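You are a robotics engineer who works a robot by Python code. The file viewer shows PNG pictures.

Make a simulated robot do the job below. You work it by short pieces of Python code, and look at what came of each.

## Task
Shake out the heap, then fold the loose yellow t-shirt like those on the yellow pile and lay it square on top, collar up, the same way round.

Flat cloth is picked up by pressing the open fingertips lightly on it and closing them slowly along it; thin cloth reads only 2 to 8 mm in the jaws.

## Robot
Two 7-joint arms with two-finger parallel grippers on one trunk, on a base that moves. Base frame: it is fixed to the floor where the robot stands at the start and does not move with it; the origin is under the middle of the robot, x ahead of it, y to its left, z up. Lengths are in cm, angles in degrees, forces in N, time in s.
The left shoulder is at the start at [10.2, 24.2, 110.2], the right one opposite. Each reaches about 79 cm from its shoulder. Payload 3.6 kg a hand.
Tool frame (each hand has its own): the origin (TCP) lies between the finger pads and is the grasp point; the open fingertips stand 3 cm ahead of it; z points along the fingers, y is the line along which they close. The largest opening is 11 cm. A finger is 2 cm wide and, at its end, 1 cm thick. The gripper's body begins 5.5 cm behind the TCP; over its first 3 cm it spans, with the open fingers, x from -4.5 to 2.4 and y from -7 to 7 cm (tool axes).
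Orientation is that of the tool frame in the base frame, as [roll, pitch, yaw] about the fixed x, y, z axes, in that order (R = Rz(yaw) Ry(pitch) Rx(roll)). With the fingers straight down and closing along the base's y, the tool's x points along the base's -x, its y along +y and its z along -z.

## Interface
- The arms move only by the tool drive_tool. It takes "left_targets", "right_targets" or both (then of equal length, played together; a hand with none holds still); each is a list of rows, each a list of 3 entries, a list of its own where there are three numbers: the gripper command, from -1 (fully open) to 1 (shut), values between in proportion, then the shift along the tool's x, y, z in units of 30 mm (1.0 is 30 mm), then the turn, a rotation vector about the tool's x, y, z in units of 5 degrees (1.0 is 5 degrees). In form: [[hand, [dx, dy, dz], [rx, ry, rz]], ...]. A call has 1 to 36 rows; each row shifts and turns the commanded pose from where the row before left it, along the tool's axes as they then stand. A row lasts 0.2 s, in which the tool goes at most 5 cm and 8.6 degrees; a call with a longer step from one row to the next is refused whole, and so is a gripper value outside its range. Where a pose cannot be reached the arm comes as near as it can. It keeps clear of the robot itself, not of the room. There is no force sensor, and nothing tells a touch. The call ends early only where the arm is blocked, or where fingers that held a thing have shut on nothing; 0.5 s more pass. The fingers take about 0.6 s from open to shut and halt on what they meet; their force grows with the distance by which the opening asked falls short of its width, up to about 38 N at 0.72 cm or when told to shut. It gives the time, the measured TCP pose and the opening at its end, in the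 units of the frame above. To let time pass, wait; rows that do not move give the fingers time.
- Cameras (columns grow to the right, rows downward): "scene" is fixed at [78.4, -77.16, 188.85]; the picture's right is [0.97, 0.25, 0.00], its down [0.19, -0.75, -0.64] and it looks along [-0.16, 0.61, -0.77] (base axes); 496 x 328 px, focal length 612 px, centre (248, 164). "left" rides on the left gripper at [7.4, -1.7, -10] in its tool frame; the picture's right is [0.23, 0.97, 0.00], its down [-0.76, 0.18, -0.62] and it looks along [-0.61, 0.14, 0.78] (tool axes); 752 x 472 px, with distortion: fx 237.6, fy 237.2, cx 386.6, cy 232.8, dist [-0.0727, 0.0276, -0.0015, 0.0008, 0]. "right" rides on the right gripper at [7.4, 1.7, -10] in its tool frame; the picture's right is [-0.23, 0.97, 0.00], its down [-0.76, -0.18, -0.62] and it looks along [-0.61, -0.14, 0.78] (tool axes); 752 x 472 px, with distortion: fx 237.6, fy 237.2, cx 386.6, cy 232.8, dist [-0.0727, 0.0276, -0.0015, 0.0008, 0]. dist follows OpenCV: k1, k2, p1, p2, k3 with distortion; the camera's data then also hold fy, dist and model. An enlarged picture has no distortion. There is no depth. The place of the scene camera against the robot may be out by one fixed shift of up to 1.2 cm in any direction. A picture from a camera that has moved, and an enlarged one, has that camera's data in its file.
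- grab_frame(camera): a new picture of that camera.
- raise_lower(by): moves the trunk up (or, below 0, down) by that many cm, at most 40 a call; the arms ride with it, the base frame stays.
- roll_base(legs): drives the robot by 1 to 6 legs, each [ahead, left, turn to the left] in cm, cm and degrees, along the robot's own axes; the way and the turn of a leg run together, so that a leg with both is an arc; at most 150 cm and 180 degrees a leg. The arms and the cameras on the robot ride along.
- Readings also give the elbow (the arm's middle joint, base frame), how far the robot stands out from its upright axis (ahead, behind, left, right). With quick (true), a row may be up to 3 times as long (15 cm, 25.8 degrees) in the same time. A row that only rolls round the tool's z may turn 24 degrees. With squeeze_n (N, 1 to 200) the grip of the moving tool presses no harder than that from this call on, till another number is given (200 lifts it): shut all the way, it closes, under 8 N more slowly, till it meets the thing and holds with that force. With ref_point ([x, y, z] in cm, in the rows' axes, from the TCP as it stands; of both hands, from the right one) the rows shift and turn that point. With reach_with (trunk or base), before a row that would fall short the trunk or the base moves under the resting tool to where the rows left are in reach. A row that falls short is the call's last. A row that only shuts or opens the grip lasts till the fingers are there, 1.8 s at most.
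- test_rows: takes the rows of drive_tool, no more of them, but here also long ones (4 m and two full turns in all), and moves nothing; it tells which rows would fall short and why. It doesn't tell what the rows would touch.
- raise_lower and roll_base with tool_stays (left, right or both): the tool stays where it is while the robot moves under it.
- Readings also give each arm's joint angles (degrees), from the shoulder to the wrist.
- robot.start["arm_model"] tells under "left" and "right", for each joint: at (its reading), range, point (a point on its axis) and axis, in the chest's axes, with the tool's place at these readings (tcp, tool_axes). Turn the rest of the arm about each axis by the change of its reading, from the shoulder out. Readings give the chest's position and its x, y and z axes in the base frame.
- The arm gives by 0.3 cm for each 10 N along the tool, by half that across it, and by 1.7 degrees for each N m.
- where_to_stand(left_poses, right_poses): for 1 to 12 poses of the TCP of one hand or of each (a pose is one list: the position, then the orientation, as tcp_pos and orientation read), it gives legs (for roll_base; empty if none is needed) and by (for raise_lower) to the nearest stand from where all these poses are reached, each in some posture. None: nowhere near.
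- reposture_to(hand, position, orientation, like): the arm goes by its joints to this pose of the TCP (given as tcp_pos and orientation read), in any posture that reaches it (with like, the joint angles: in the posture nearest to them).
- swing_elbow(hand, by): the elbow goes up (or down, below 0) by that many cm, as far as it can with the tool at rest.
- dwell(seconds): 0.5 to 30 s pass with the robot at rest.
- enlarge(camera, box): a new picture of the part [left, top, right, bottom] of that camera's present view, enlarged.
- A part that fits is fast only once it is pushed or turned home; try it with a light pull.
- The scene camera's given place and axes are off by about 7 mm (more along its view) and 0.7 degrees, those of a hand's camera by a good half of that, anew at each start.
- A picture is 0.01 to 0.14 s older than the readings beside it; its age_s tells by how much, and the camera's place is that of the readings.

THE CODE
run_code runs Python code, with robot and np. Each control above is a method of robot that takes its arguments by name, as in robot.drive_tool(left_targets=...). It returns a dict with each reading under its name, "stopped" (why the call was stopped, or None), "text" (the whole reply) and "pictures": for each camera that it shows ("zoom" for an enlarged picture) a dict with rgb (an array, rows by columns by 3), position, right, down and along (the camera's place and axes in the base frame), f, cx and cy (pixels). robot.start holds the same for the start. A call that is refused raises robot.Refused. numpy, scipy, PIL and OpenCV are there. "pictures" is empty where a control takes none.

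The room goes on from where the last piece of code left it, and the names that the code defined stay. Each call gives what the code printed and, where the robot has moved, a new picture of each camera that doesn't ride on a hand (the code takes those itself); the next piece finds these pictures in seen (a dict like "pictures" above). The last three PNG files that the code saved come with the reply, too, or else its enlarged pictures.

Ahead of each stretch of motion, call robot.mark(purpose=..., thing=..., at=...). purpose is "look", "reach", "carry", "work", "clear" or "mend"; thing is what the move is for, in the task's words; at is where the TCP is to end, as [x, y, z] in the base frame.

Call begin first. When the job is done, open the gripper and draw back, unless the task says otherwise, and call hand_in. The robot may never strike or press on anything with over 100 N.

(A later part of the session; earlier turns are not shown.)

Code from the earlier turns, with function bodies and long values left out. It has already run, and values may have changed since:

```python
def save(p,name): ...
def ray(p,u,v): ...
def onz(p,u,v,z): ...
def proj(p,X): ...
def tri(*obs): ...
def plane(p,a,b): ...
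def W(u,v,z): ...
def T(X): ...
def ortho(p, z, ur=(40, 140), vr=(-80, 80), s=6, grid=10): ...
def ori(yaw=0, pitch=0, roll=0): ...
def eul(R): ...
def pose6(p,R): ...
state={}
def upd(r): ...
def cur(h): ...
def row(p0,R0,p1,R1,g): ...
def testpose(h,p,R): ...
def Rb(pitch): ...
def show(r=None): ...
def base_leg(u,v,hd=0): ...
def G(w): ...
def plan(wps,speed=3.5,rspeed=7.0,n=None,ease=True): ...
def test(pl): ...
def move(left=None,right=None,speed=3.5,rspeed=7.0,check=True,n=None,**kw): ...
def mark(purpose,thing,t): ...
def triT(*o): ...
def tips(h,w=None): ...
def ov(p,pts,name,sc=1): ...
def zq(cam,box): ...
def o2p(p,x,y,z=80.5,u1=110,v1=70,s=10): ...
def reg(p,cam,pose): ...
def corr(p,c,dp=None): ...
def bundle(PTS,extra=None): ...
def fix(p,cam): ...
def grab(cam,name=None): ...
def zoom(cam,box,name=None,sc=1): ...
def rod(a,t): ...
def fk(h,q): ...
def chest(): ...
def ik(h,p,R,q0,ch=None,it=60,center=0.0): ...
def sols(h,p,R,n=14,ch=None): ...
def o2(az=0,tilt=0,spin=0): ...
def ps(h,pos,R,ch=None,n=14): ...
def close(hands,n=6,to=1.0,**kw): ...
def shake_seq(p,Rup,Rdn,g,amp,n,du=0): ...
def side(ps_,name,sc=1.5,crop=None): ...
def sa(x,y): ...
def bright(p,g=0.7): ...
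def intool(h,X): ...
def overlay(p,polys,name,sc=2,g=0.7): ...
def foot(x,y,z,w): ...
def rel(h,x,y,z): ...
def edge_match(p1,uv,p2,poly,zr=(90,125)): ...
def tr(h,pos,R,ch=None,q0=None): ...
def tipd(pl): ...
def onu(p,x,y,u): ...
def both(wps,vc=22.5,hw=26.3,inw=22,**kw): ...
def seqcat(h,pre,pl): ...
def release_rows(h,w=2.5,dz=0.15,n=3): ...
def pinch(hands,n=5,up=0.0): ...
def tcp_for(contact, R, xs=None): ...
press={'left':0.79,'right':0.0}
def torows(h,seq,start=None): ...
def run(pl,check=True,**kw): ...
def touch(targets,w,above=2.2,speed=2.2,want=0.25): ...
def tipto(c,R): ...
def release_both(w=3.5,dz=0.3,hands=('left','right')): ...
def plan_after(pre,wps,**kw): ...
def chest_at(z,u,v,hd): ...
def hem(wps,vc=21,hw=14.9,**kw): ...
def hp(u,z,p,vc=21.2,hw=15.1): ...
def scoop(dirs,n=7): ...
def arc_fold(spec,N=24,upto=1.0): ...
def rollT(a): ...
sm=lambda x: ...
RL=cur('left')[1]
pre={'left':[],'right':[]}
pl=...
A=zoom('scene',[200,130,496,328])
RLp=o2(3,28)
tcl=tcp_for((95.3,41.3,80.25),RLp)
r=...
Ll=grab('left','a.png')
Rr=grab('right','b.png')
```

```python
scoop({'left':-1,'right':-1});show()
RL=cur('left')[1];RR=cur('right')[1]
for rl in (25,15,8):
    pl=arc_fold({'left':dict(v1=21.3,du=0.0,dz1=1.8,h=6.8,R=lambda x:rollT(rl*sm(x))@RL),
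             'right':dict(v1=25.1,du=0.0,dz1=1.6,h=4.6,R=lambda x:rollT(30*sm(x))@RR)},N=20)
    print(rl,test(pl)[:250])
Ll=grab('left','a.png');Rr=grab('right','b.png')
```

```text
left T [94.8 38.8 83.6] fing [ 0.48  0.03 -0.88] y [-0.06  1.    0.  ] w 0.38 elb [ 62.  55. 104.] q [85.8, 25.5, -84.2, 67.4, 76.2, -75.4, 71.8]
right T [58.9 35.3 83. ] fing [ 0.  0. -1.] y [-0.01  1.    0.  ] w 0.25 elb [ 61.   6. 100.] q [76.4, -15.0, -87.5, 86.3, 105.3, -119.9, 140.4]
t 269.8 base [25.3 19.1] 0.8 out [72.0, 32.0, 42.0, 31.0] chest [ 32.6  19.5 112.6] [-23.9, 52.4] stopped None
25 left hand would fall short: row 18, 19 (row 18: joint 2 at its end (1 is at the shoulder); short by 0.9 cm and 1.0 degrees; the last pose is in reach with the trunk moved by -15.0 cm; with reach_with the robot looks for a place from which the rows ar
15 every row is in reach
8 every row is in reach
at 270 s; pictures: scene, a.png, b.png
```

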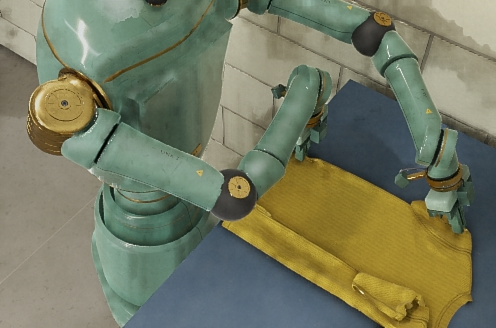

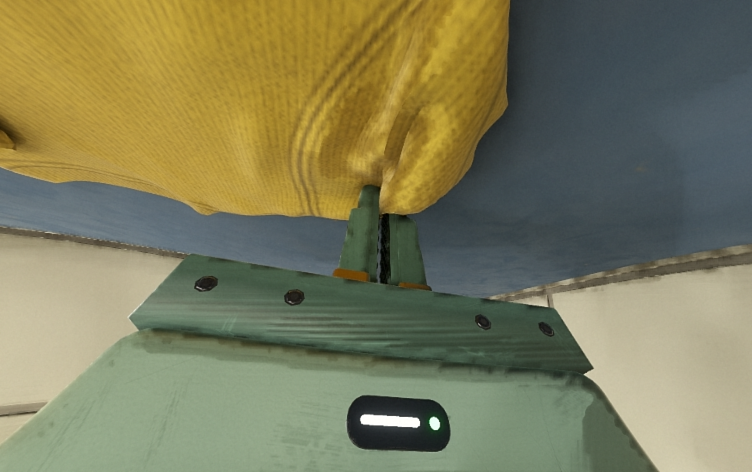

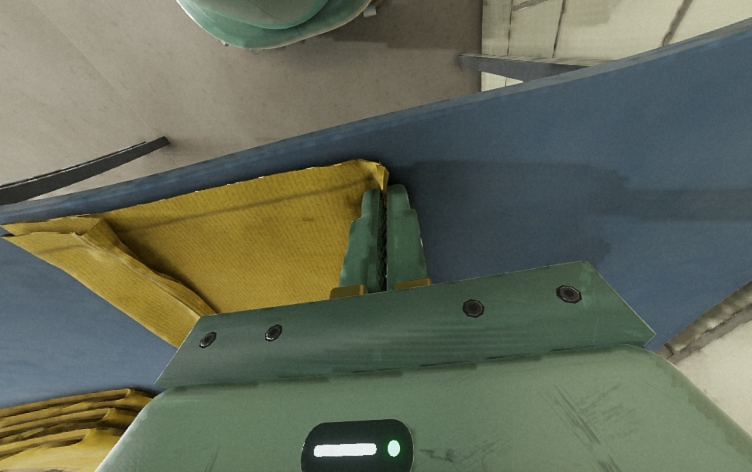

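```python
pl=arc_fold({'left':dict(v1=21.3,du=0.0,dz1=1.3,h=6.8,R=lambda x:rollT(15*sm(x))@RL),
             'right':dict(v1=25.1,du=0.0,dz1=1.7,h=4.4,R=lambda x:rollT(30*sm(x))@RR)},N=20)
mark('work','left side of the yellow t-shirt, folded onto its back',tuple(T(pl['left'][-1][0])))
run(pl);show()
Rr=grab('right');Ll=grab('left')
A=zoom('scene',[200,130,496,328])
ortho(A,81,ur=(50,110),vr=(-5,48),s=16,grid=5).save('a.png')
ortho(Rr,81,ur=(50,75),vr=(5,40),s=24,grid=5).save('b.png')
ortho(Ll,81,ur=(82,110),vr=(5,40),s=24,grid=5).save('c.png')
```

```text
left T [94.7 20.5 84.9] fing [ 0.47  0.25 -0.84] y [-0.05  0.96  0.26] w 0.38 elb [ 63.  33. 106.] q [89.8, -15.3, -90.6, 27.8, 74.9, -85.8, 74.8]
right T [59.  23.4 84.3] fing [-0.    0.5  -0.87] y [-0.01  0.87  0.5 ] w 0.25 elb [ 56. -13.  91.] q [55.1, 21.3, -69.2, 126.0, 84.2, -100.1, 119.8]
t 275.0 base [25.3 19.1] 0.8 out [72.0, 32.0, 31.0, 40.0] chest [ 32.7  19.4 112.6] [-23.9, 52.4] stopped None
at 275 s; pictures: scene, a.png, b.png, c.png
```

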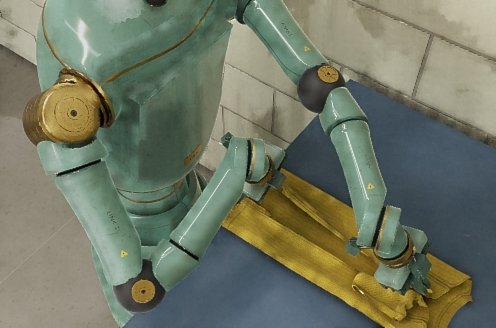

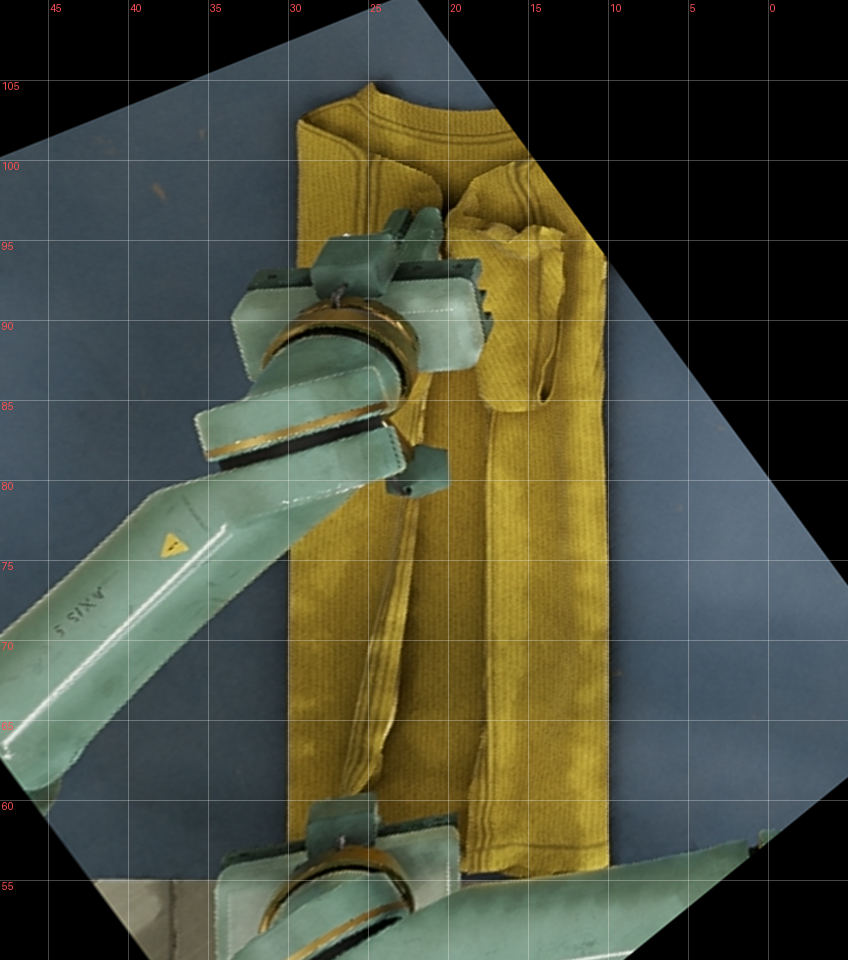

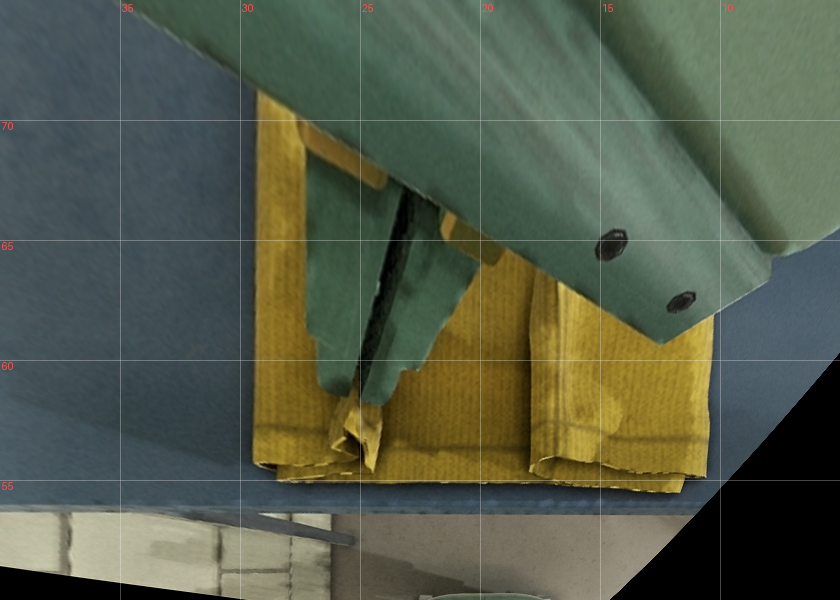

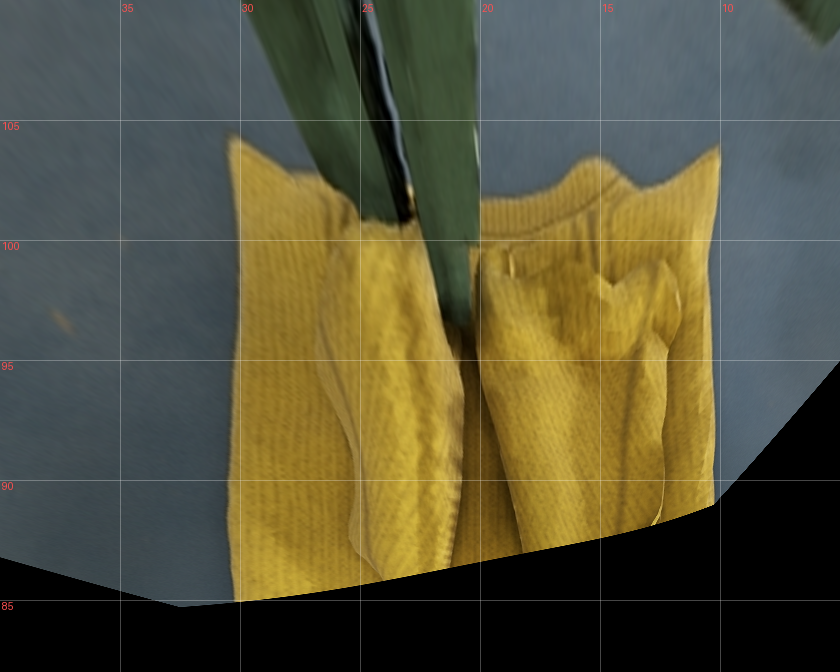

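```python
RL=cur('left')[1];RR=cur('right')[1]
pL=T(cur('left')[0]);pR=T(cur('right')[0])
pre={'left':[],'right':[]}
for i in range(3):
    k=(i+1)/3
    pre['left'].append((W(*(pL+np.array([0.0,0.2,0.9])*k)),RL,G(0.5+2.3*k)))
    pre['right'].append((W(*(pR+np.array([0,-0.9,0.3])*k)),RR,G(0.4+2.2*k)))
pl=plan_after(pre,{'left':[((94.0,20.6,88.5),rollT(-5)@RL,G(3.4)),((93.0,26,93),o2(-10,28),G(4))],
                   'right':[((59.0,20.0,85.6),ori(0,0,25),G(3.0)),((66,15,92),ori(15,10,15),G(4))]})
mark('clear','left side of the yellow t-shirt',(93,26,93))
r=run(pl);show()
Rr=grab('right','b.png');Ll=grab('left')
A=zoom('scene',[200,130,496,328])
ortho(A,81,ur=(50,110),vr=(-5,48),s=16,grid=5).save('a.png')
ortho(Ll,81,ur=(78,110),vr=(3,38),s=24,grid=5).save('c.png')
```

```text
left T [93. 26. 93.] fing [ 0.46 -0.08 -0.88] y [0.17 0.99 0.  ] w 4.08 elb [ 65.  49. 109.] q [94.9, 14.7, -82.6, 70.2, 86.7, -86.8, 72.0]
right T [66.  15.  92.1] fing [ 0.17  0.25 -0.95] y [-0.25  0.95  0.21] w 4.05 elb [ 61. -17. 101.] q [76.3, 29.0, -67.9, 128.0, 106.1, -118.1, 117.3]
t 277.4 base [25.3 19.1] 0.8 out [70.0, 32.0, 36.0, 44.0] chest [ 32.7  19.4 112.6] [-23.9, 52.4] stopped None
at 277 s; pictures: scene, b.png, a.png, c.png
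```

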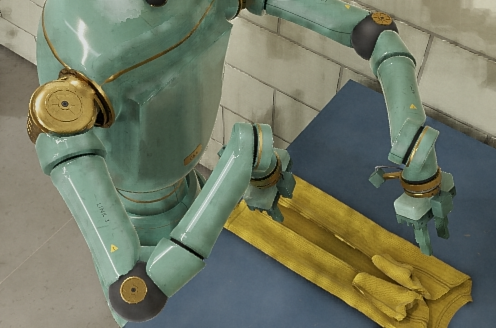

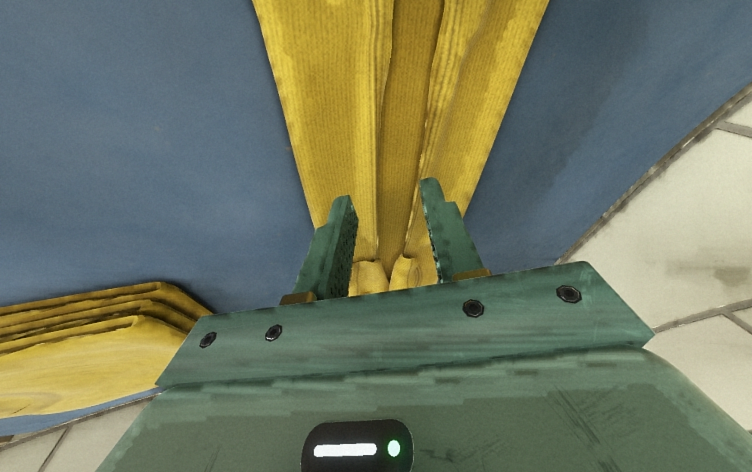

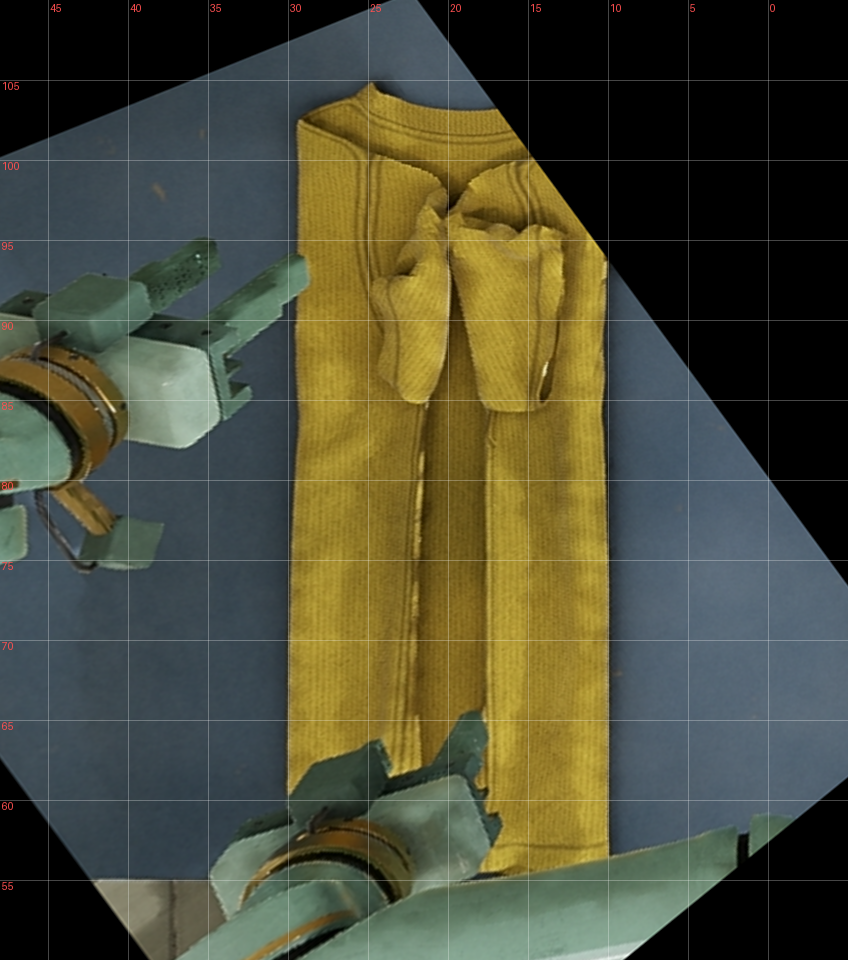

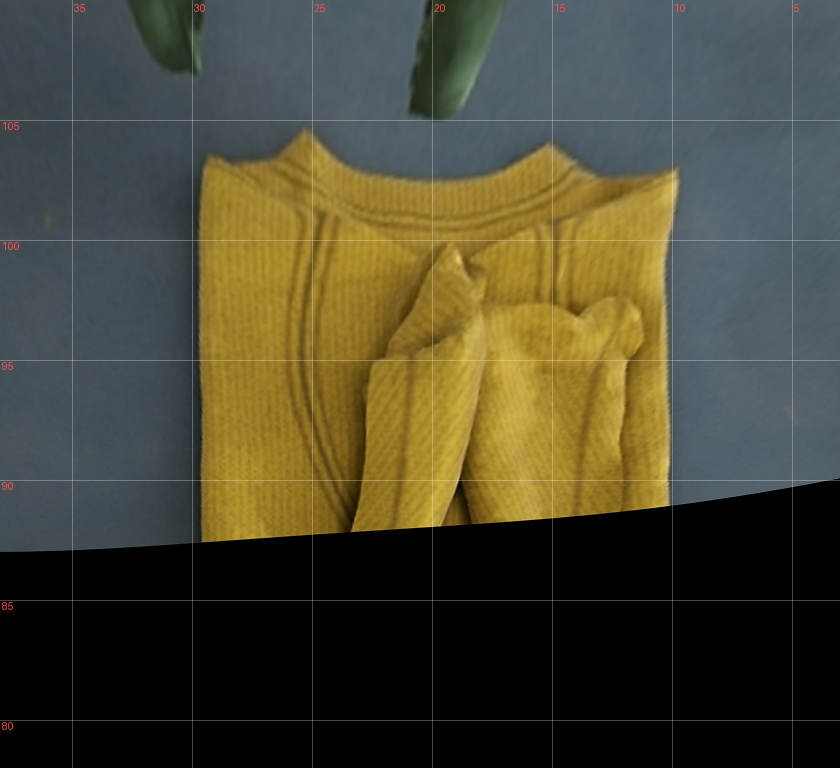

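```python
A=zoom('scene',[340,235,480,328],'a.png',2)
Z1=zoom('right',[335,235,445,305],'b.png',1.4)
Z1=zoom('left',[200,0,520,200],'c.png',1.4)
for b in ((29,9,0),(30,10,0),(28,10,-3),(30,12,-3)):
    ch=chest_at(112.6,*b);print('base',b)
    for az,tl in ((-45,38),):
        RLs=o2(az,tl);RRs=o2(-az,tl)
        tr('left',tcp_for((102,28.8,80.2),RLs),RLs,ch);tr('right',tcp_for((102,11,79.8),RRs),RRs,ch)
```

```text
base (29, 9, 0)
left (np.float64(101.19547176041664), np.float64(29.60452823958335), np.float64(83.11812758861326)) [73, 26, -54, 53, 94, -67, -14] err 0.0 margin 49 elb [ 65.  45. 100.]
right (np.float64(101.19547176041665), np.float64(10.195471760416652), np.float64(82.71812758861326)) [78, -2, -59, 37, 76, -59, 0] err 0.0 margin 21 elb [ 68. -12. 101.]
base (30, 10, 0)
left (np.float64(101.19547176041664), np.float64(29.60452823958335), np.float64(83.11812758861326)) [73, 28, -57, 58, 93, -65, -10] err 0.0 margin 51 elb [65. 47. 99.]
right (np.float64(101.19547176041665), np.float64(10.195471760416652), np.float64(82.71812758861326)) [75, 2, -58, 46, 74, -62, 5] err 0.0 margin 25 elb [ 68. -13.  99.]
base (28, 10, -3)
left (np.float64(101.19547176041664), np.float64(29.60452823958335), np.float64(83.11812758861326)) [73, 29, -54, 55, 94, -66, -13] err 0.0 margin 52 elb [ 65.  45. 100.]
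right (np.float64(101.19547176041665), np.float64(10.195471760416652), np.float64(82.71812758861326)) [86, -16, -52, 6, 82, -53, -23] err 0.017 margin 4 elb [ 65.  -5. 105.]
base (30, 12, -3)
left (np.float64(101.19547176041664), np.float64(29.60452823958335), np.float64(83.11812758861326)) [72, 33, -60, 64, 92, -63, -4] err 0.0 margin 56 elb [ 66.  49. 100.]
right (np.float64(101.19547176041665), np.float64(10.195471760416652), np.float64(82.71812758861326)) [77, -1, -59, 40, 77, -61, -1] err 0.0 margin 22 elb [ 67. -11. 100.]
at 277 s; pictures: a.png, b.png, c.png
```

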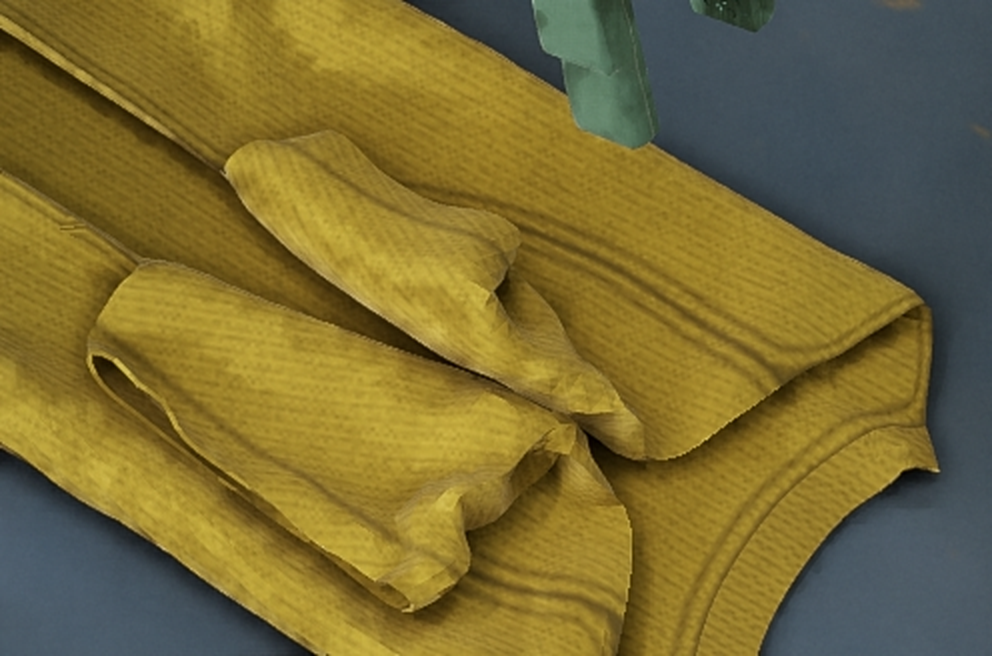

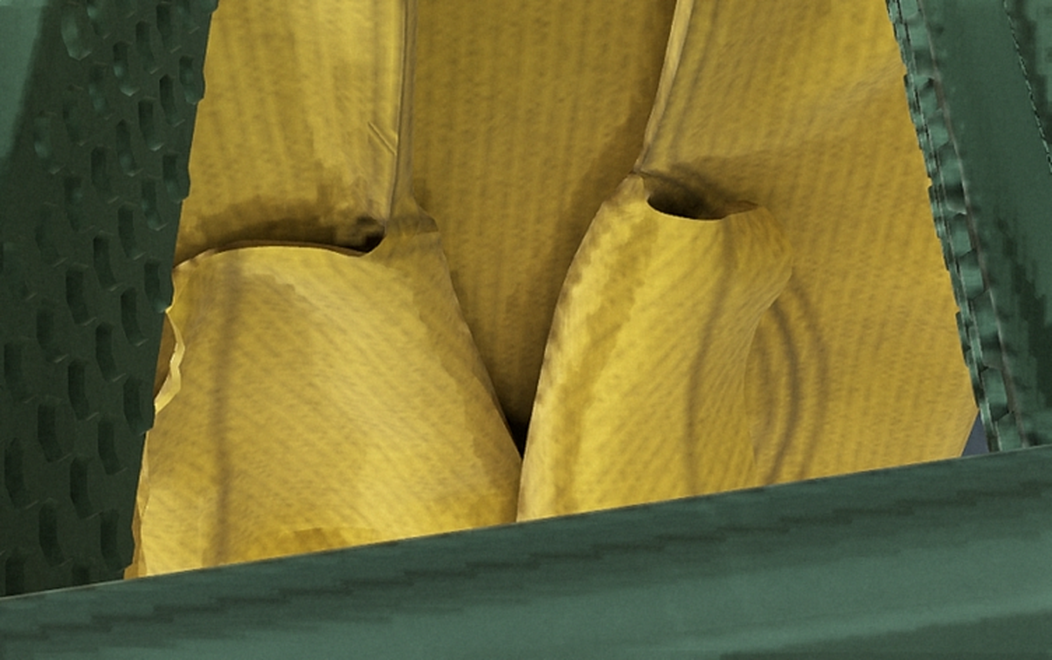

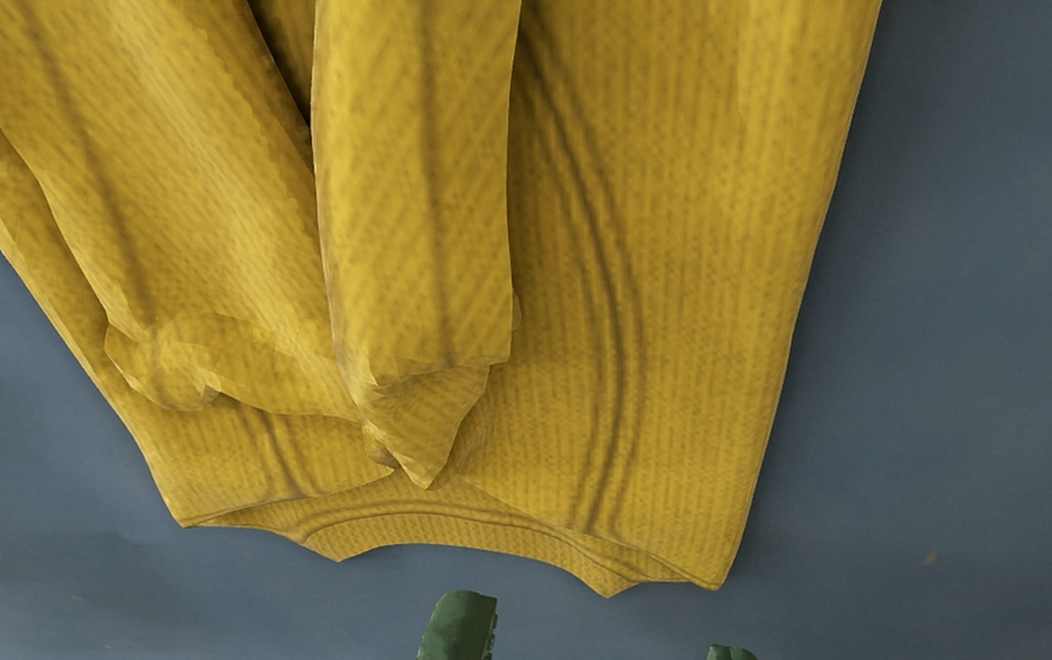

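```python
for b in ((30,8,1),(31,9,0)):
    ch=chest_at(112.6,*b);print('base',b)
    RLs=o2(-55,38);RRs=o2(55,38)
    ql=tr('left',tuple(np.round(tcp_for((102,29,80.2),RLs),1).tolist()),RLs,ch);qr=tr('right',tuple(np.round(tcp_for((102,10.8,79.8),RRs),1).tolist()),RRs,ch)
    ql=tr('left',(86,29,101),o2(-80,25),ch,ql);qr=tr('right',(86,11,101),o2(80,25),ch,qr)
    ch=chest_at(112.6,b[0]-16,b[1],b[2])
    ql=tr('left',(58,29,85),o2(-100,20),ch,ql);qr=tr('right',(58,11,85),o2(100,20),ch,qr)
```

```text
base (30, 8, 1)
left (101.3, 29.9, 83.1) [73, 22, -46, 45, 99, -76, -29] err 0.0 margin 43 elb [66. 43. 99.]
right (101.3, 9.9, 82.7) [77, -1, -54, 37, 82, -64, -13] err 0.0 margin 22 elb [ 69. -13. 100.]
left (86, 29, 101) [93, 46, -66, 92, 133, -106, -2] err 0.0 margin 31 elb [ 62.  53. 110.]
right (86, 11, 101) [95, 15, -69, 83, 118, -101, 18] err 0.0 margin 38 elb [ 71. -21. 110.]
left (58, 29, 85) [72, 57, -71, 115, 115, -92, -20] err 0.0 margin 29 elb [ 40.  57. 103.]
right (58, 11, 85) [79, 20, -80, 104, 103, -93, 9] err 0.0 margin 40 elb [ 52. -23. 101.]
base (31, 9, 0)
left (101.3, 29.9, 83.1) [71, 27, -49, 54, 100, -74, -24] err 0.0 margin 50 elb [66. 45. 99.]
right (101.3, 9.9, 82.7) [75, 1, -55, 43, 82, -65, -10] err 0.0 margin 24 elb [ 69. -13.  99.]
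left (86, 29, 101) [94, 48, -67, 96, 132, -104, 0] err 0.0 margin 32 elb [ 63.  55. 110.]
right (86, 11, 101) [96, 16, -69, 86, 118, -101, 19] err 0.0 margin 39 elb [ 71. -21. 110.]
left (58, 29, 85) [72, 58, -71, 118, 113, -91, -17] err 0.0 margin 26 elb [ 41.  58. 103.]
right (58, 11, 85) [79, 21, -81, 106, 103, -92, 9] err 0.0 margin 38 elb [ 53. -24. 101.]
at 277 s; pictures: none, as the robot has not moved
```

```python
RLs=o2(-55,38);RRs=o2(55,38)
tl=np.array(tcp_for((102.0,29.0,80.2),RLs));trr=np.array(tcp_for((101.9,10.9,79.8),RRs))
mark('reach','shoulder corners of the yellow t-shirt',tuple(tl))
upd(robot.roll_base(legs=[base_leg(30,7.5,1)],tool_stays='left'));show()
r=move(left=[((97,29,91),o2(-35,33),G(4.6)),(tuple(tl+[-0.5,0.5,3.8]),RLs,G(4.8))],right=[((88,7,92.5),o2(50,30),G(4.6)),(tuple(trr+[-0.5,-0.5,3.8]),RRs,G(4.8))],speed=4.2)
show()
Rr=grab('right');Ll=grab('left','a.png')
ortho(Rr,80.7,ur=(90,110),vr=(2,26),s=32,grid=2).save('b.png')
ortho(Ll,80.7,ur=(90,110),vr=(14,38),s=32,grid=2).save('c.png')
```

```text
left T [92.9 26.  93. ] fing [ 0.46 -0.08 -0.88] y [ 0.17  0.99 -0.  ] w 4.08 elb [ 65.  49. 108.] q [92.6, 37.3, -81.0, 93.0, 88.5, -87.7, 72.2]
right T [70.6  3.6 92. ] fing [ 0.17  0.25 -0.95] y [-0.25  0.95  0.21] w 4.05 elb [ 66. -29. 101.] q [76.3, 29.0, -68.0, 128.0, 106.0, -118.1, 117.4]
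t 280.7 base [30.   8.1] 1.0 out [66.0, 31.0, 48.0, 44.0] chest [ 37.3   7.9 112.6] [-23.9, 52.4] stopped None
left T [100.8  30.4  86.9] fing [ 0.35 -0.5  -0.79] y [ 0.82  0.57 -0.  ] w 4.67 elb [ 66.  45. 103.] q [80.7, 29.0, -63.1, 50.4, 111.7, -72.5, -25.5]
right T [100.8   9.5  86.5] fing [ 0.35  0.51 -0.79] y [-0.82  0.57 -0.  ] w 4.65 elb [ 68. -13. 100.] q [75.9, -0.4, -45.8, 43.7, 77.1, -73.4, -6.8]
t 283.4 base [30.   8.1] 1.0 out [76.0, 31.0, 44.0, 31.0] chest [ 37.3   7.9 112.7] [-23.9, 52.4] stopped None
at 283 s; pictures: scene, a.png, b.png, c.png
```

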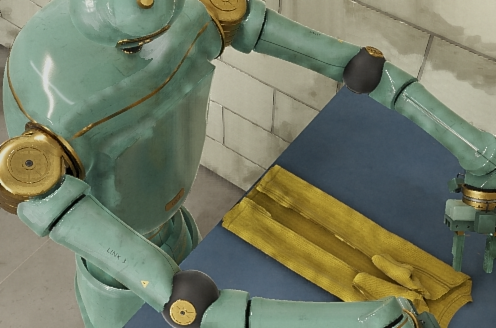

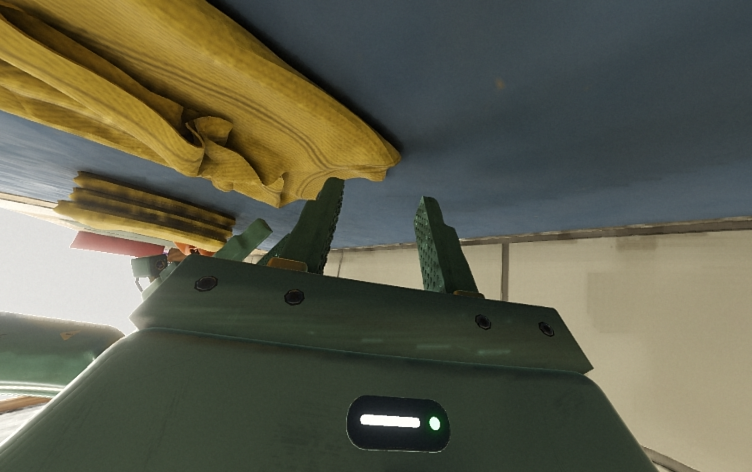

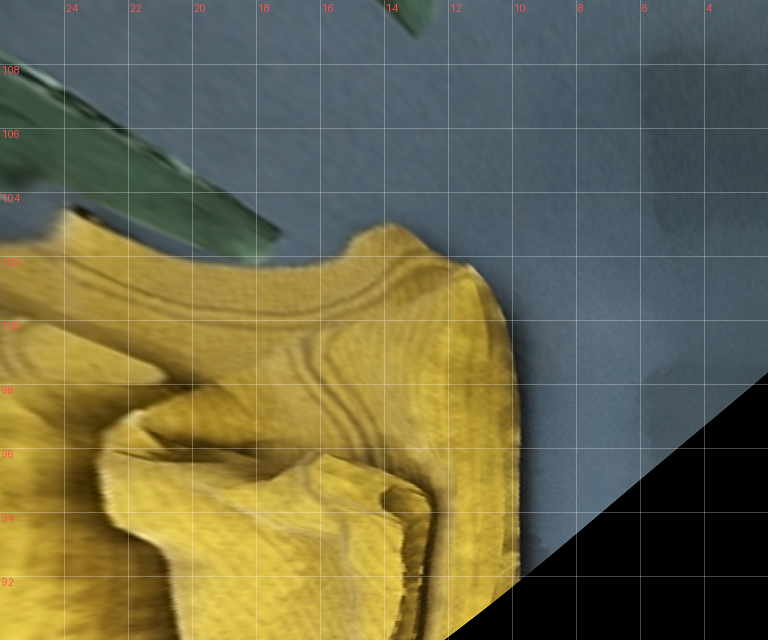

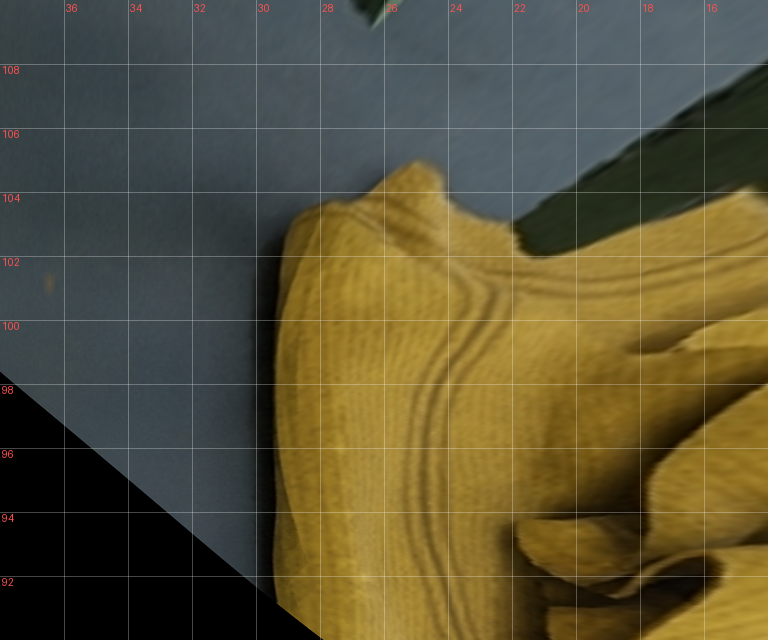

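```python
tl=np.array(tcp_for((102.2,29.3,80.2),RLs));trr=np.array(tcp_for((100.6,10.2,79.85),RRs))
run(plan({'left':[(tuple(tl+[0,0,2.0]),RLs,G(4.8)),(tuple(tl),None)],'right':[(tuple(trr+[0,0,2.0]),RRs,G(4.8)),(tuple(trr),None)]},speed=2.2))
print(press,T(state['left_tcp_pos'])-tl,T(state['right_tcp_pos'])-trr)
Ll=grab('left','a.png');Rr=grab('right','b.png')
```

```text
{'left': 0.4218724113867438, 'right': 0.2318724113867603} [ 0.00390319 -0.00137241  0.42187241] [-0.0481749   0.04098907  0.23187241]
at 285 s; pictures: scene, a.png, b.png
```

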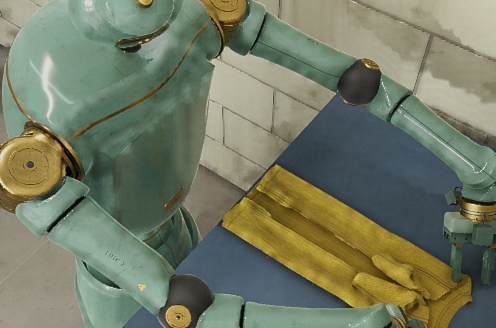

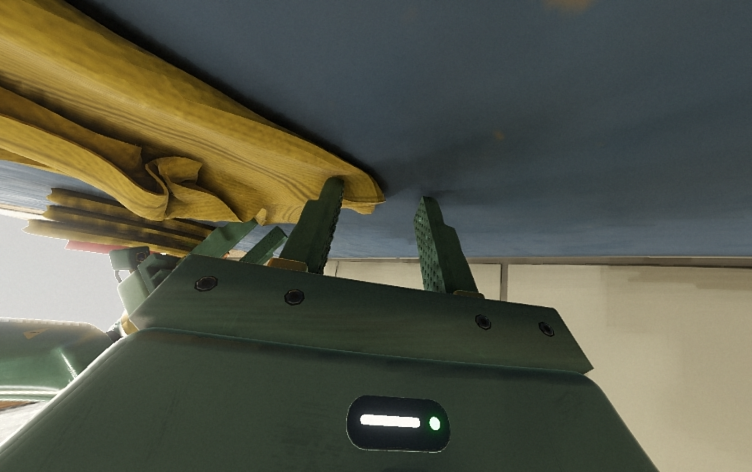

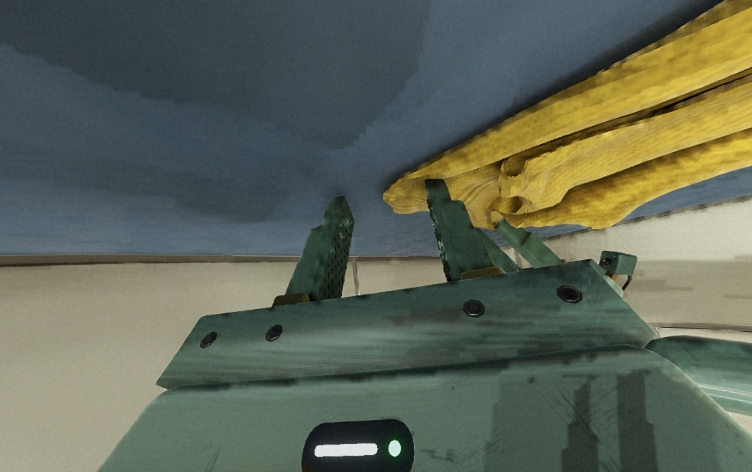

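```python
scoop({'left':-1,'right':+1});show()
Z1=zoom('left',[290,120,470,270],'a.png',1.2);Z1=zoom('right',[300,120,480,270],'b.png',1.2)
```

```text
left T [100.   29.1  83.6] fing [ 0.36 -0.51 -0.78] y [0.82 0.58 0.01] w 0.33 elb [ 65.  45. 101.] q [76.2, 28.7, -62.6, 52.5, 108.3, -67.2, -26.8]
right T [98.2 10.5 83. ] fing [ 0.36  0.51 -0.78] y [-0.82  0.58 -0.  ] w 0.25 elb [ 67. -15.  97.] q [69.2, 1.5, -47.8, 52.2, 72.3, -70.6, -2.2]
t 286.6 base [30.   8.1] 1.0 out [74.0, 31.0, 44.0, 31.0] chest [ 37.2   7.9 112.7] [-23.9, 52.4] stopped None
at 287 s; pictures: scene, a.png, b.png
```

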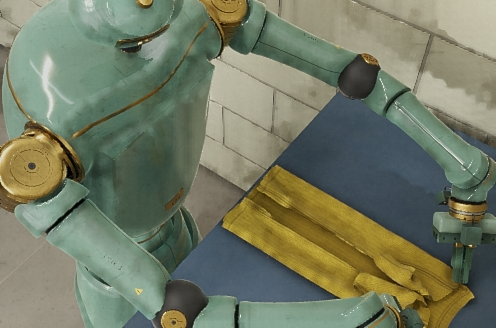

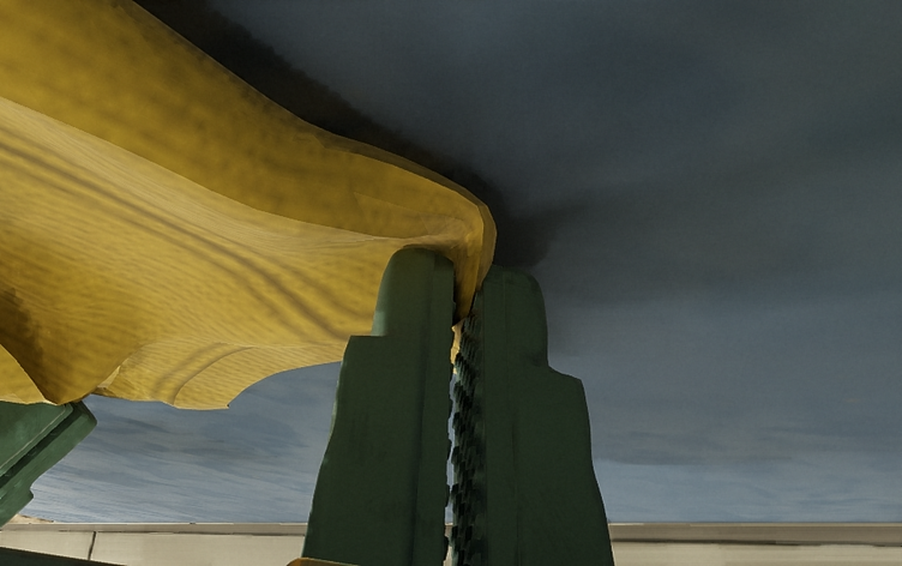

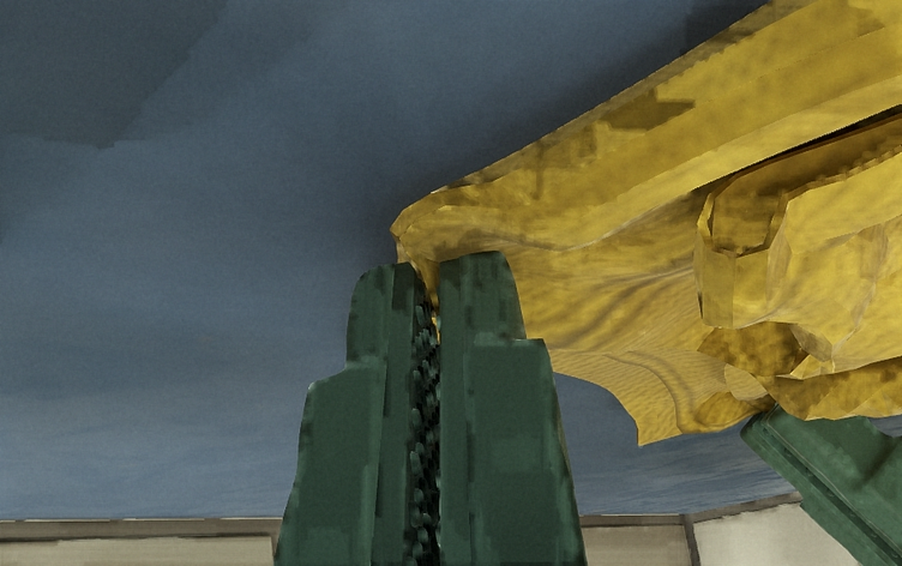

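```python
def gp(h):
    p,R=cur(h);return T(p+R@np.array([0,0,2.6]))
def at(c,R): return tuple(T(W(*c)-R@np.array([0,0,2.6])))
gL0=gp('left');gR0=gp('right');print(gL0,gR0)
wl=[];wr=[]
for du,dz,az,t_ in ((-2.8,6.5,62,38),(-9,14.3,76,35),(-15,18.3,86,32)):
    Ra=o2(-az,t_);Rb=o2(az,t_)
    wl.append((at(gL0+[du-0.4*dz/18,-0.1,dz],Ra),Ra,1.0));wr.append((at(gR0+[du+0.3*dz/18,0.1,dz],Rb),Rb,1.0))
mark('work','collar half of the yellow t-shirt, folded onto the hem half',(58,29,85))
r=move(left=wl,right=wr,speed=2.4);show()
A=zoom('scene',[200,130,496,328],'a.png',2.4)
Ll=grab('left','b.png');Rr=grab('right','c.png')
```

```text
[100.90164572  27.76010222  81.56093039] [99.13117814 11.79029249 80.93958144]
left T [ 85.4  29.  102. ] fing [ 0.03 -0.52 -0.85] y [ 1.    0.07 -0.01] w 0.3 elb [ 61.  54. 110.] q [92.9, 47.5, -65.2, 89.1, 139.1, -104.2, -11.9]
right T [ 84.3  10.6 101.5] fing [ 0.04  0.53 -0.85] y [-1.    0.07 -0.  ] w 0.23 elb [ 69. -20. 104.] q [82.4, 12.7, -50.8, 87.5, 114.8, -112.3, 16.5]
t 289.6 base [30.   8.1] 1.0 out [62.0, 31.0, 53.0, 36.0] chest [ 37.3   7.9 112.6] [-23.9, 52.4] stopped None
at 290 s; pictures: scene, a.png, b.png, c.png
```

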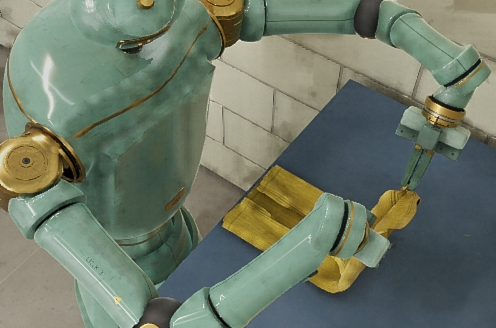

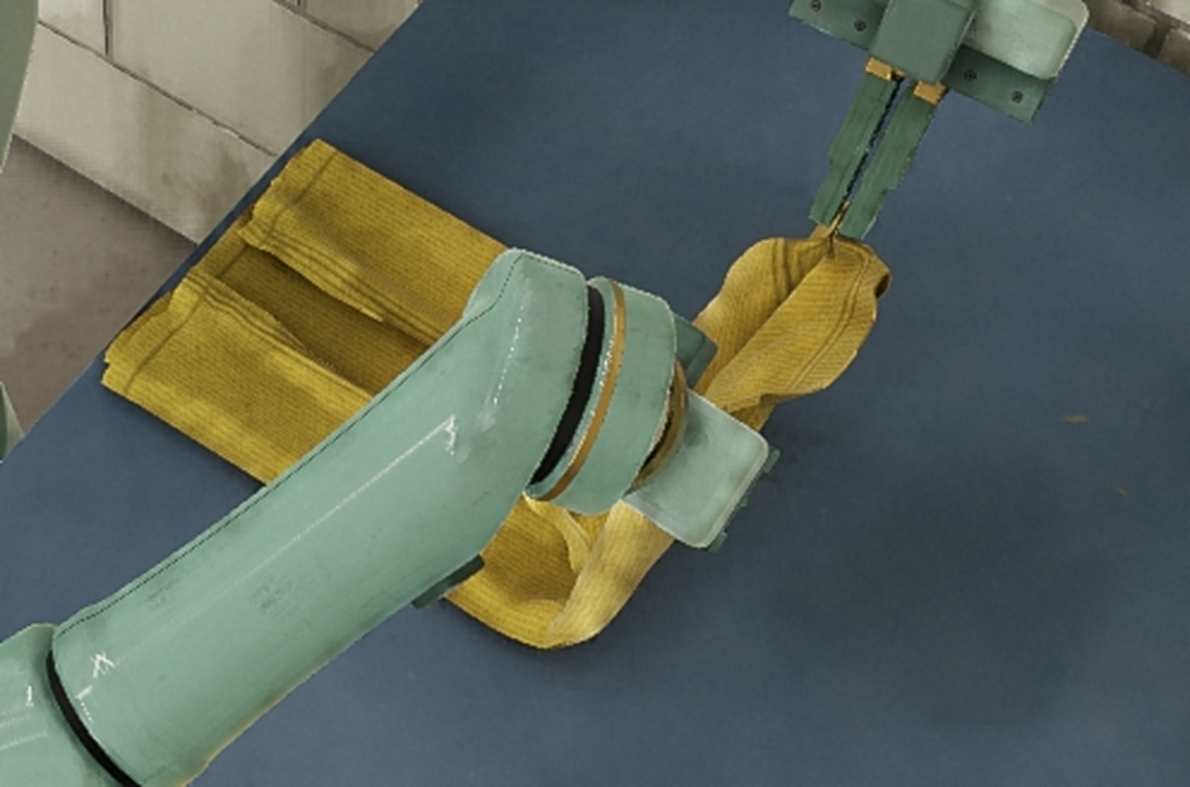

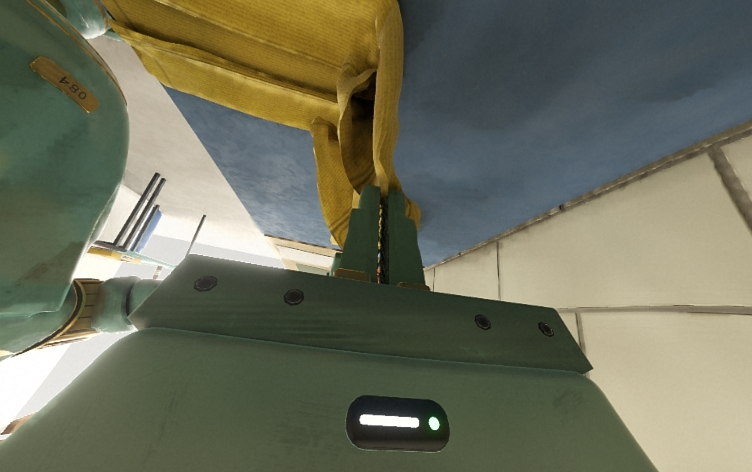

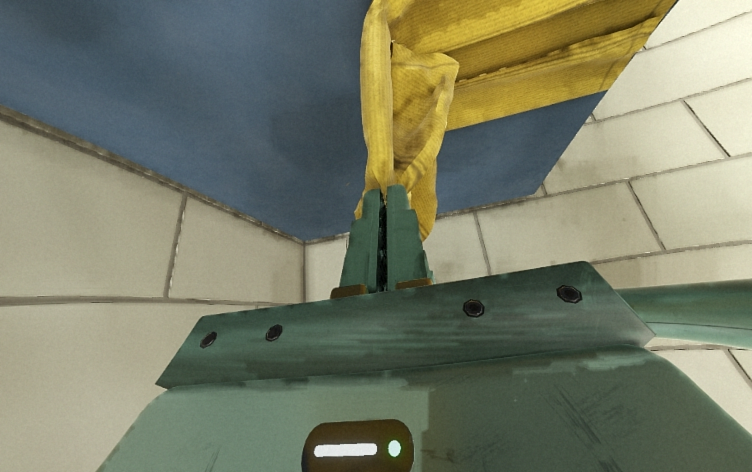

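```python
Ra=o2(-90,32);Rb=o2(90,32)
r=move(left=[(at(gL0+[-19,0.2,20.0],Ra),Ra,1.0),(at(gL0+[-22.8,0.35,20.3],Ra),Ra,1.0)],right=[(at(gR0+[-18.3,-0.2,20.0],Rb),Rb,1.0),(at(gR0+[-22.0,-0.35,20.3],Rb),Rb,1.0)],speed=2.2);show()
if r is not None:
    upd(robot.roll_base(legs=[base_leg(16,6,1)],tool_stays='both'));show()
A=zoom('scene',[200,130,496,328],'a.png',2.4)
Ll=grab('left','b.png');Rr=grab('right','c.png')
```

```text
left T [ 78.1  29.5 104.2] fing [-0.   -0.53 -0.85] y [ 1. -0.  0.] w 0.3 elb [ 57.  57. 110.] q [93.0, 57.5, -63.2, 106.2, 144.3, -103.3, -8.2]
right T [ 77.2  10.  103.4] fing [-0.    0.53 -0.85] y [-1. -0. -0.] w 0.23 elb [ 69. -23. 104.] q [83.2, 17.7, -52.5, 104.1, 121.5, -113.2, 26.7]
t 291.9 base [30.   8.1] 1.0 out [54.0, 31.0, 56.0, 38.0] chest [ 37.3   7.9 112.6] [-23.9, 52.4] stopped None
left T [ 78.4  29.5 104.1] fing [-0.   -0.53 -0.85] y [ 1.   -0.01  0.  ] w 0.3 elb [ 52.  47. 112.] q [98.4, 36.0, -64.6, 60.4, 144.9, -117.4, -23.9]
right T [ 77.4  10.  103.5] fing [-0.    0.53 -0.85] y [-1. -0. -0.] w 0.23 elb [ 57. -17. 108.] q [90.4, 1.7, -47.0, 58.4, 114.7, -114.7, -1.9]
t 295.3 base [16.   5.5] 1.2 out [69.0, 31.0, 47.0, 31.0] chest [ 23.5   5.8 112.6] [-23.9, 52.4] stopped None
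at 296 s; pictures: scene, a.png, b.png, c.png
```

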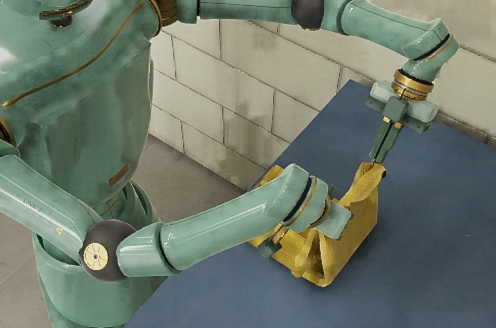

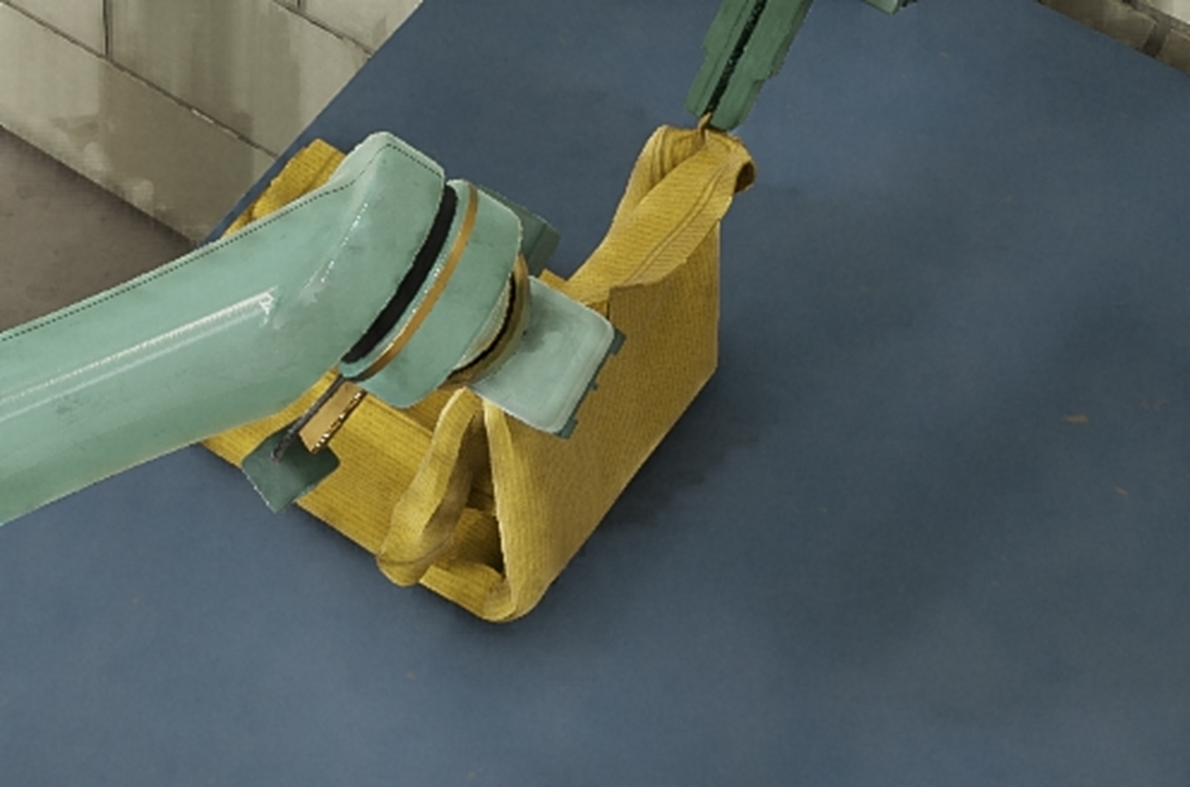

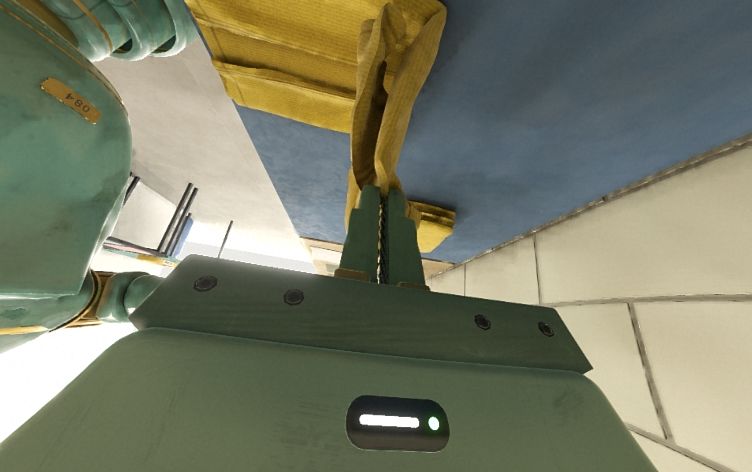

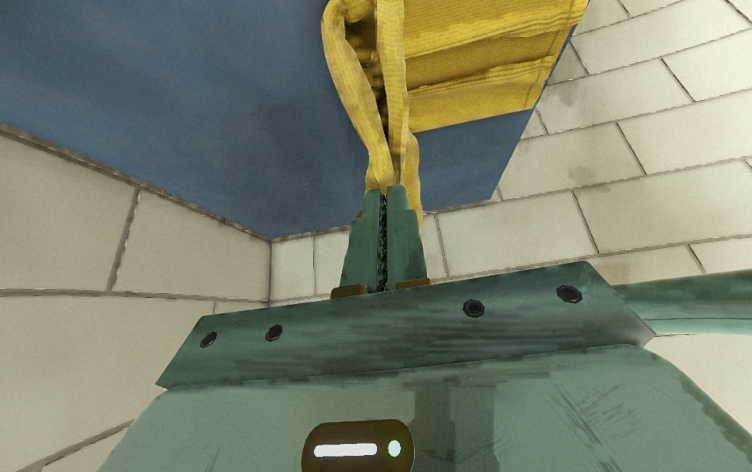

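```python
A=zoom('scene',[270,200,370,300],'a.png',2.2)
ZL=zoom('left',[280,0,490,220],'b.png',1.4);ZR=zoom('right',[280,0,490,220],'c.png',1.4)
for p in (A,ZL,ZR): print(T(p['position']).round(1))
```

```text
[100.7 -43.4 187.9]
[ 76.9  41.2 108.8]
[ 75.8  -1.4 107.7]
at 296 s; pictures: a.png, b.png, c.png
```

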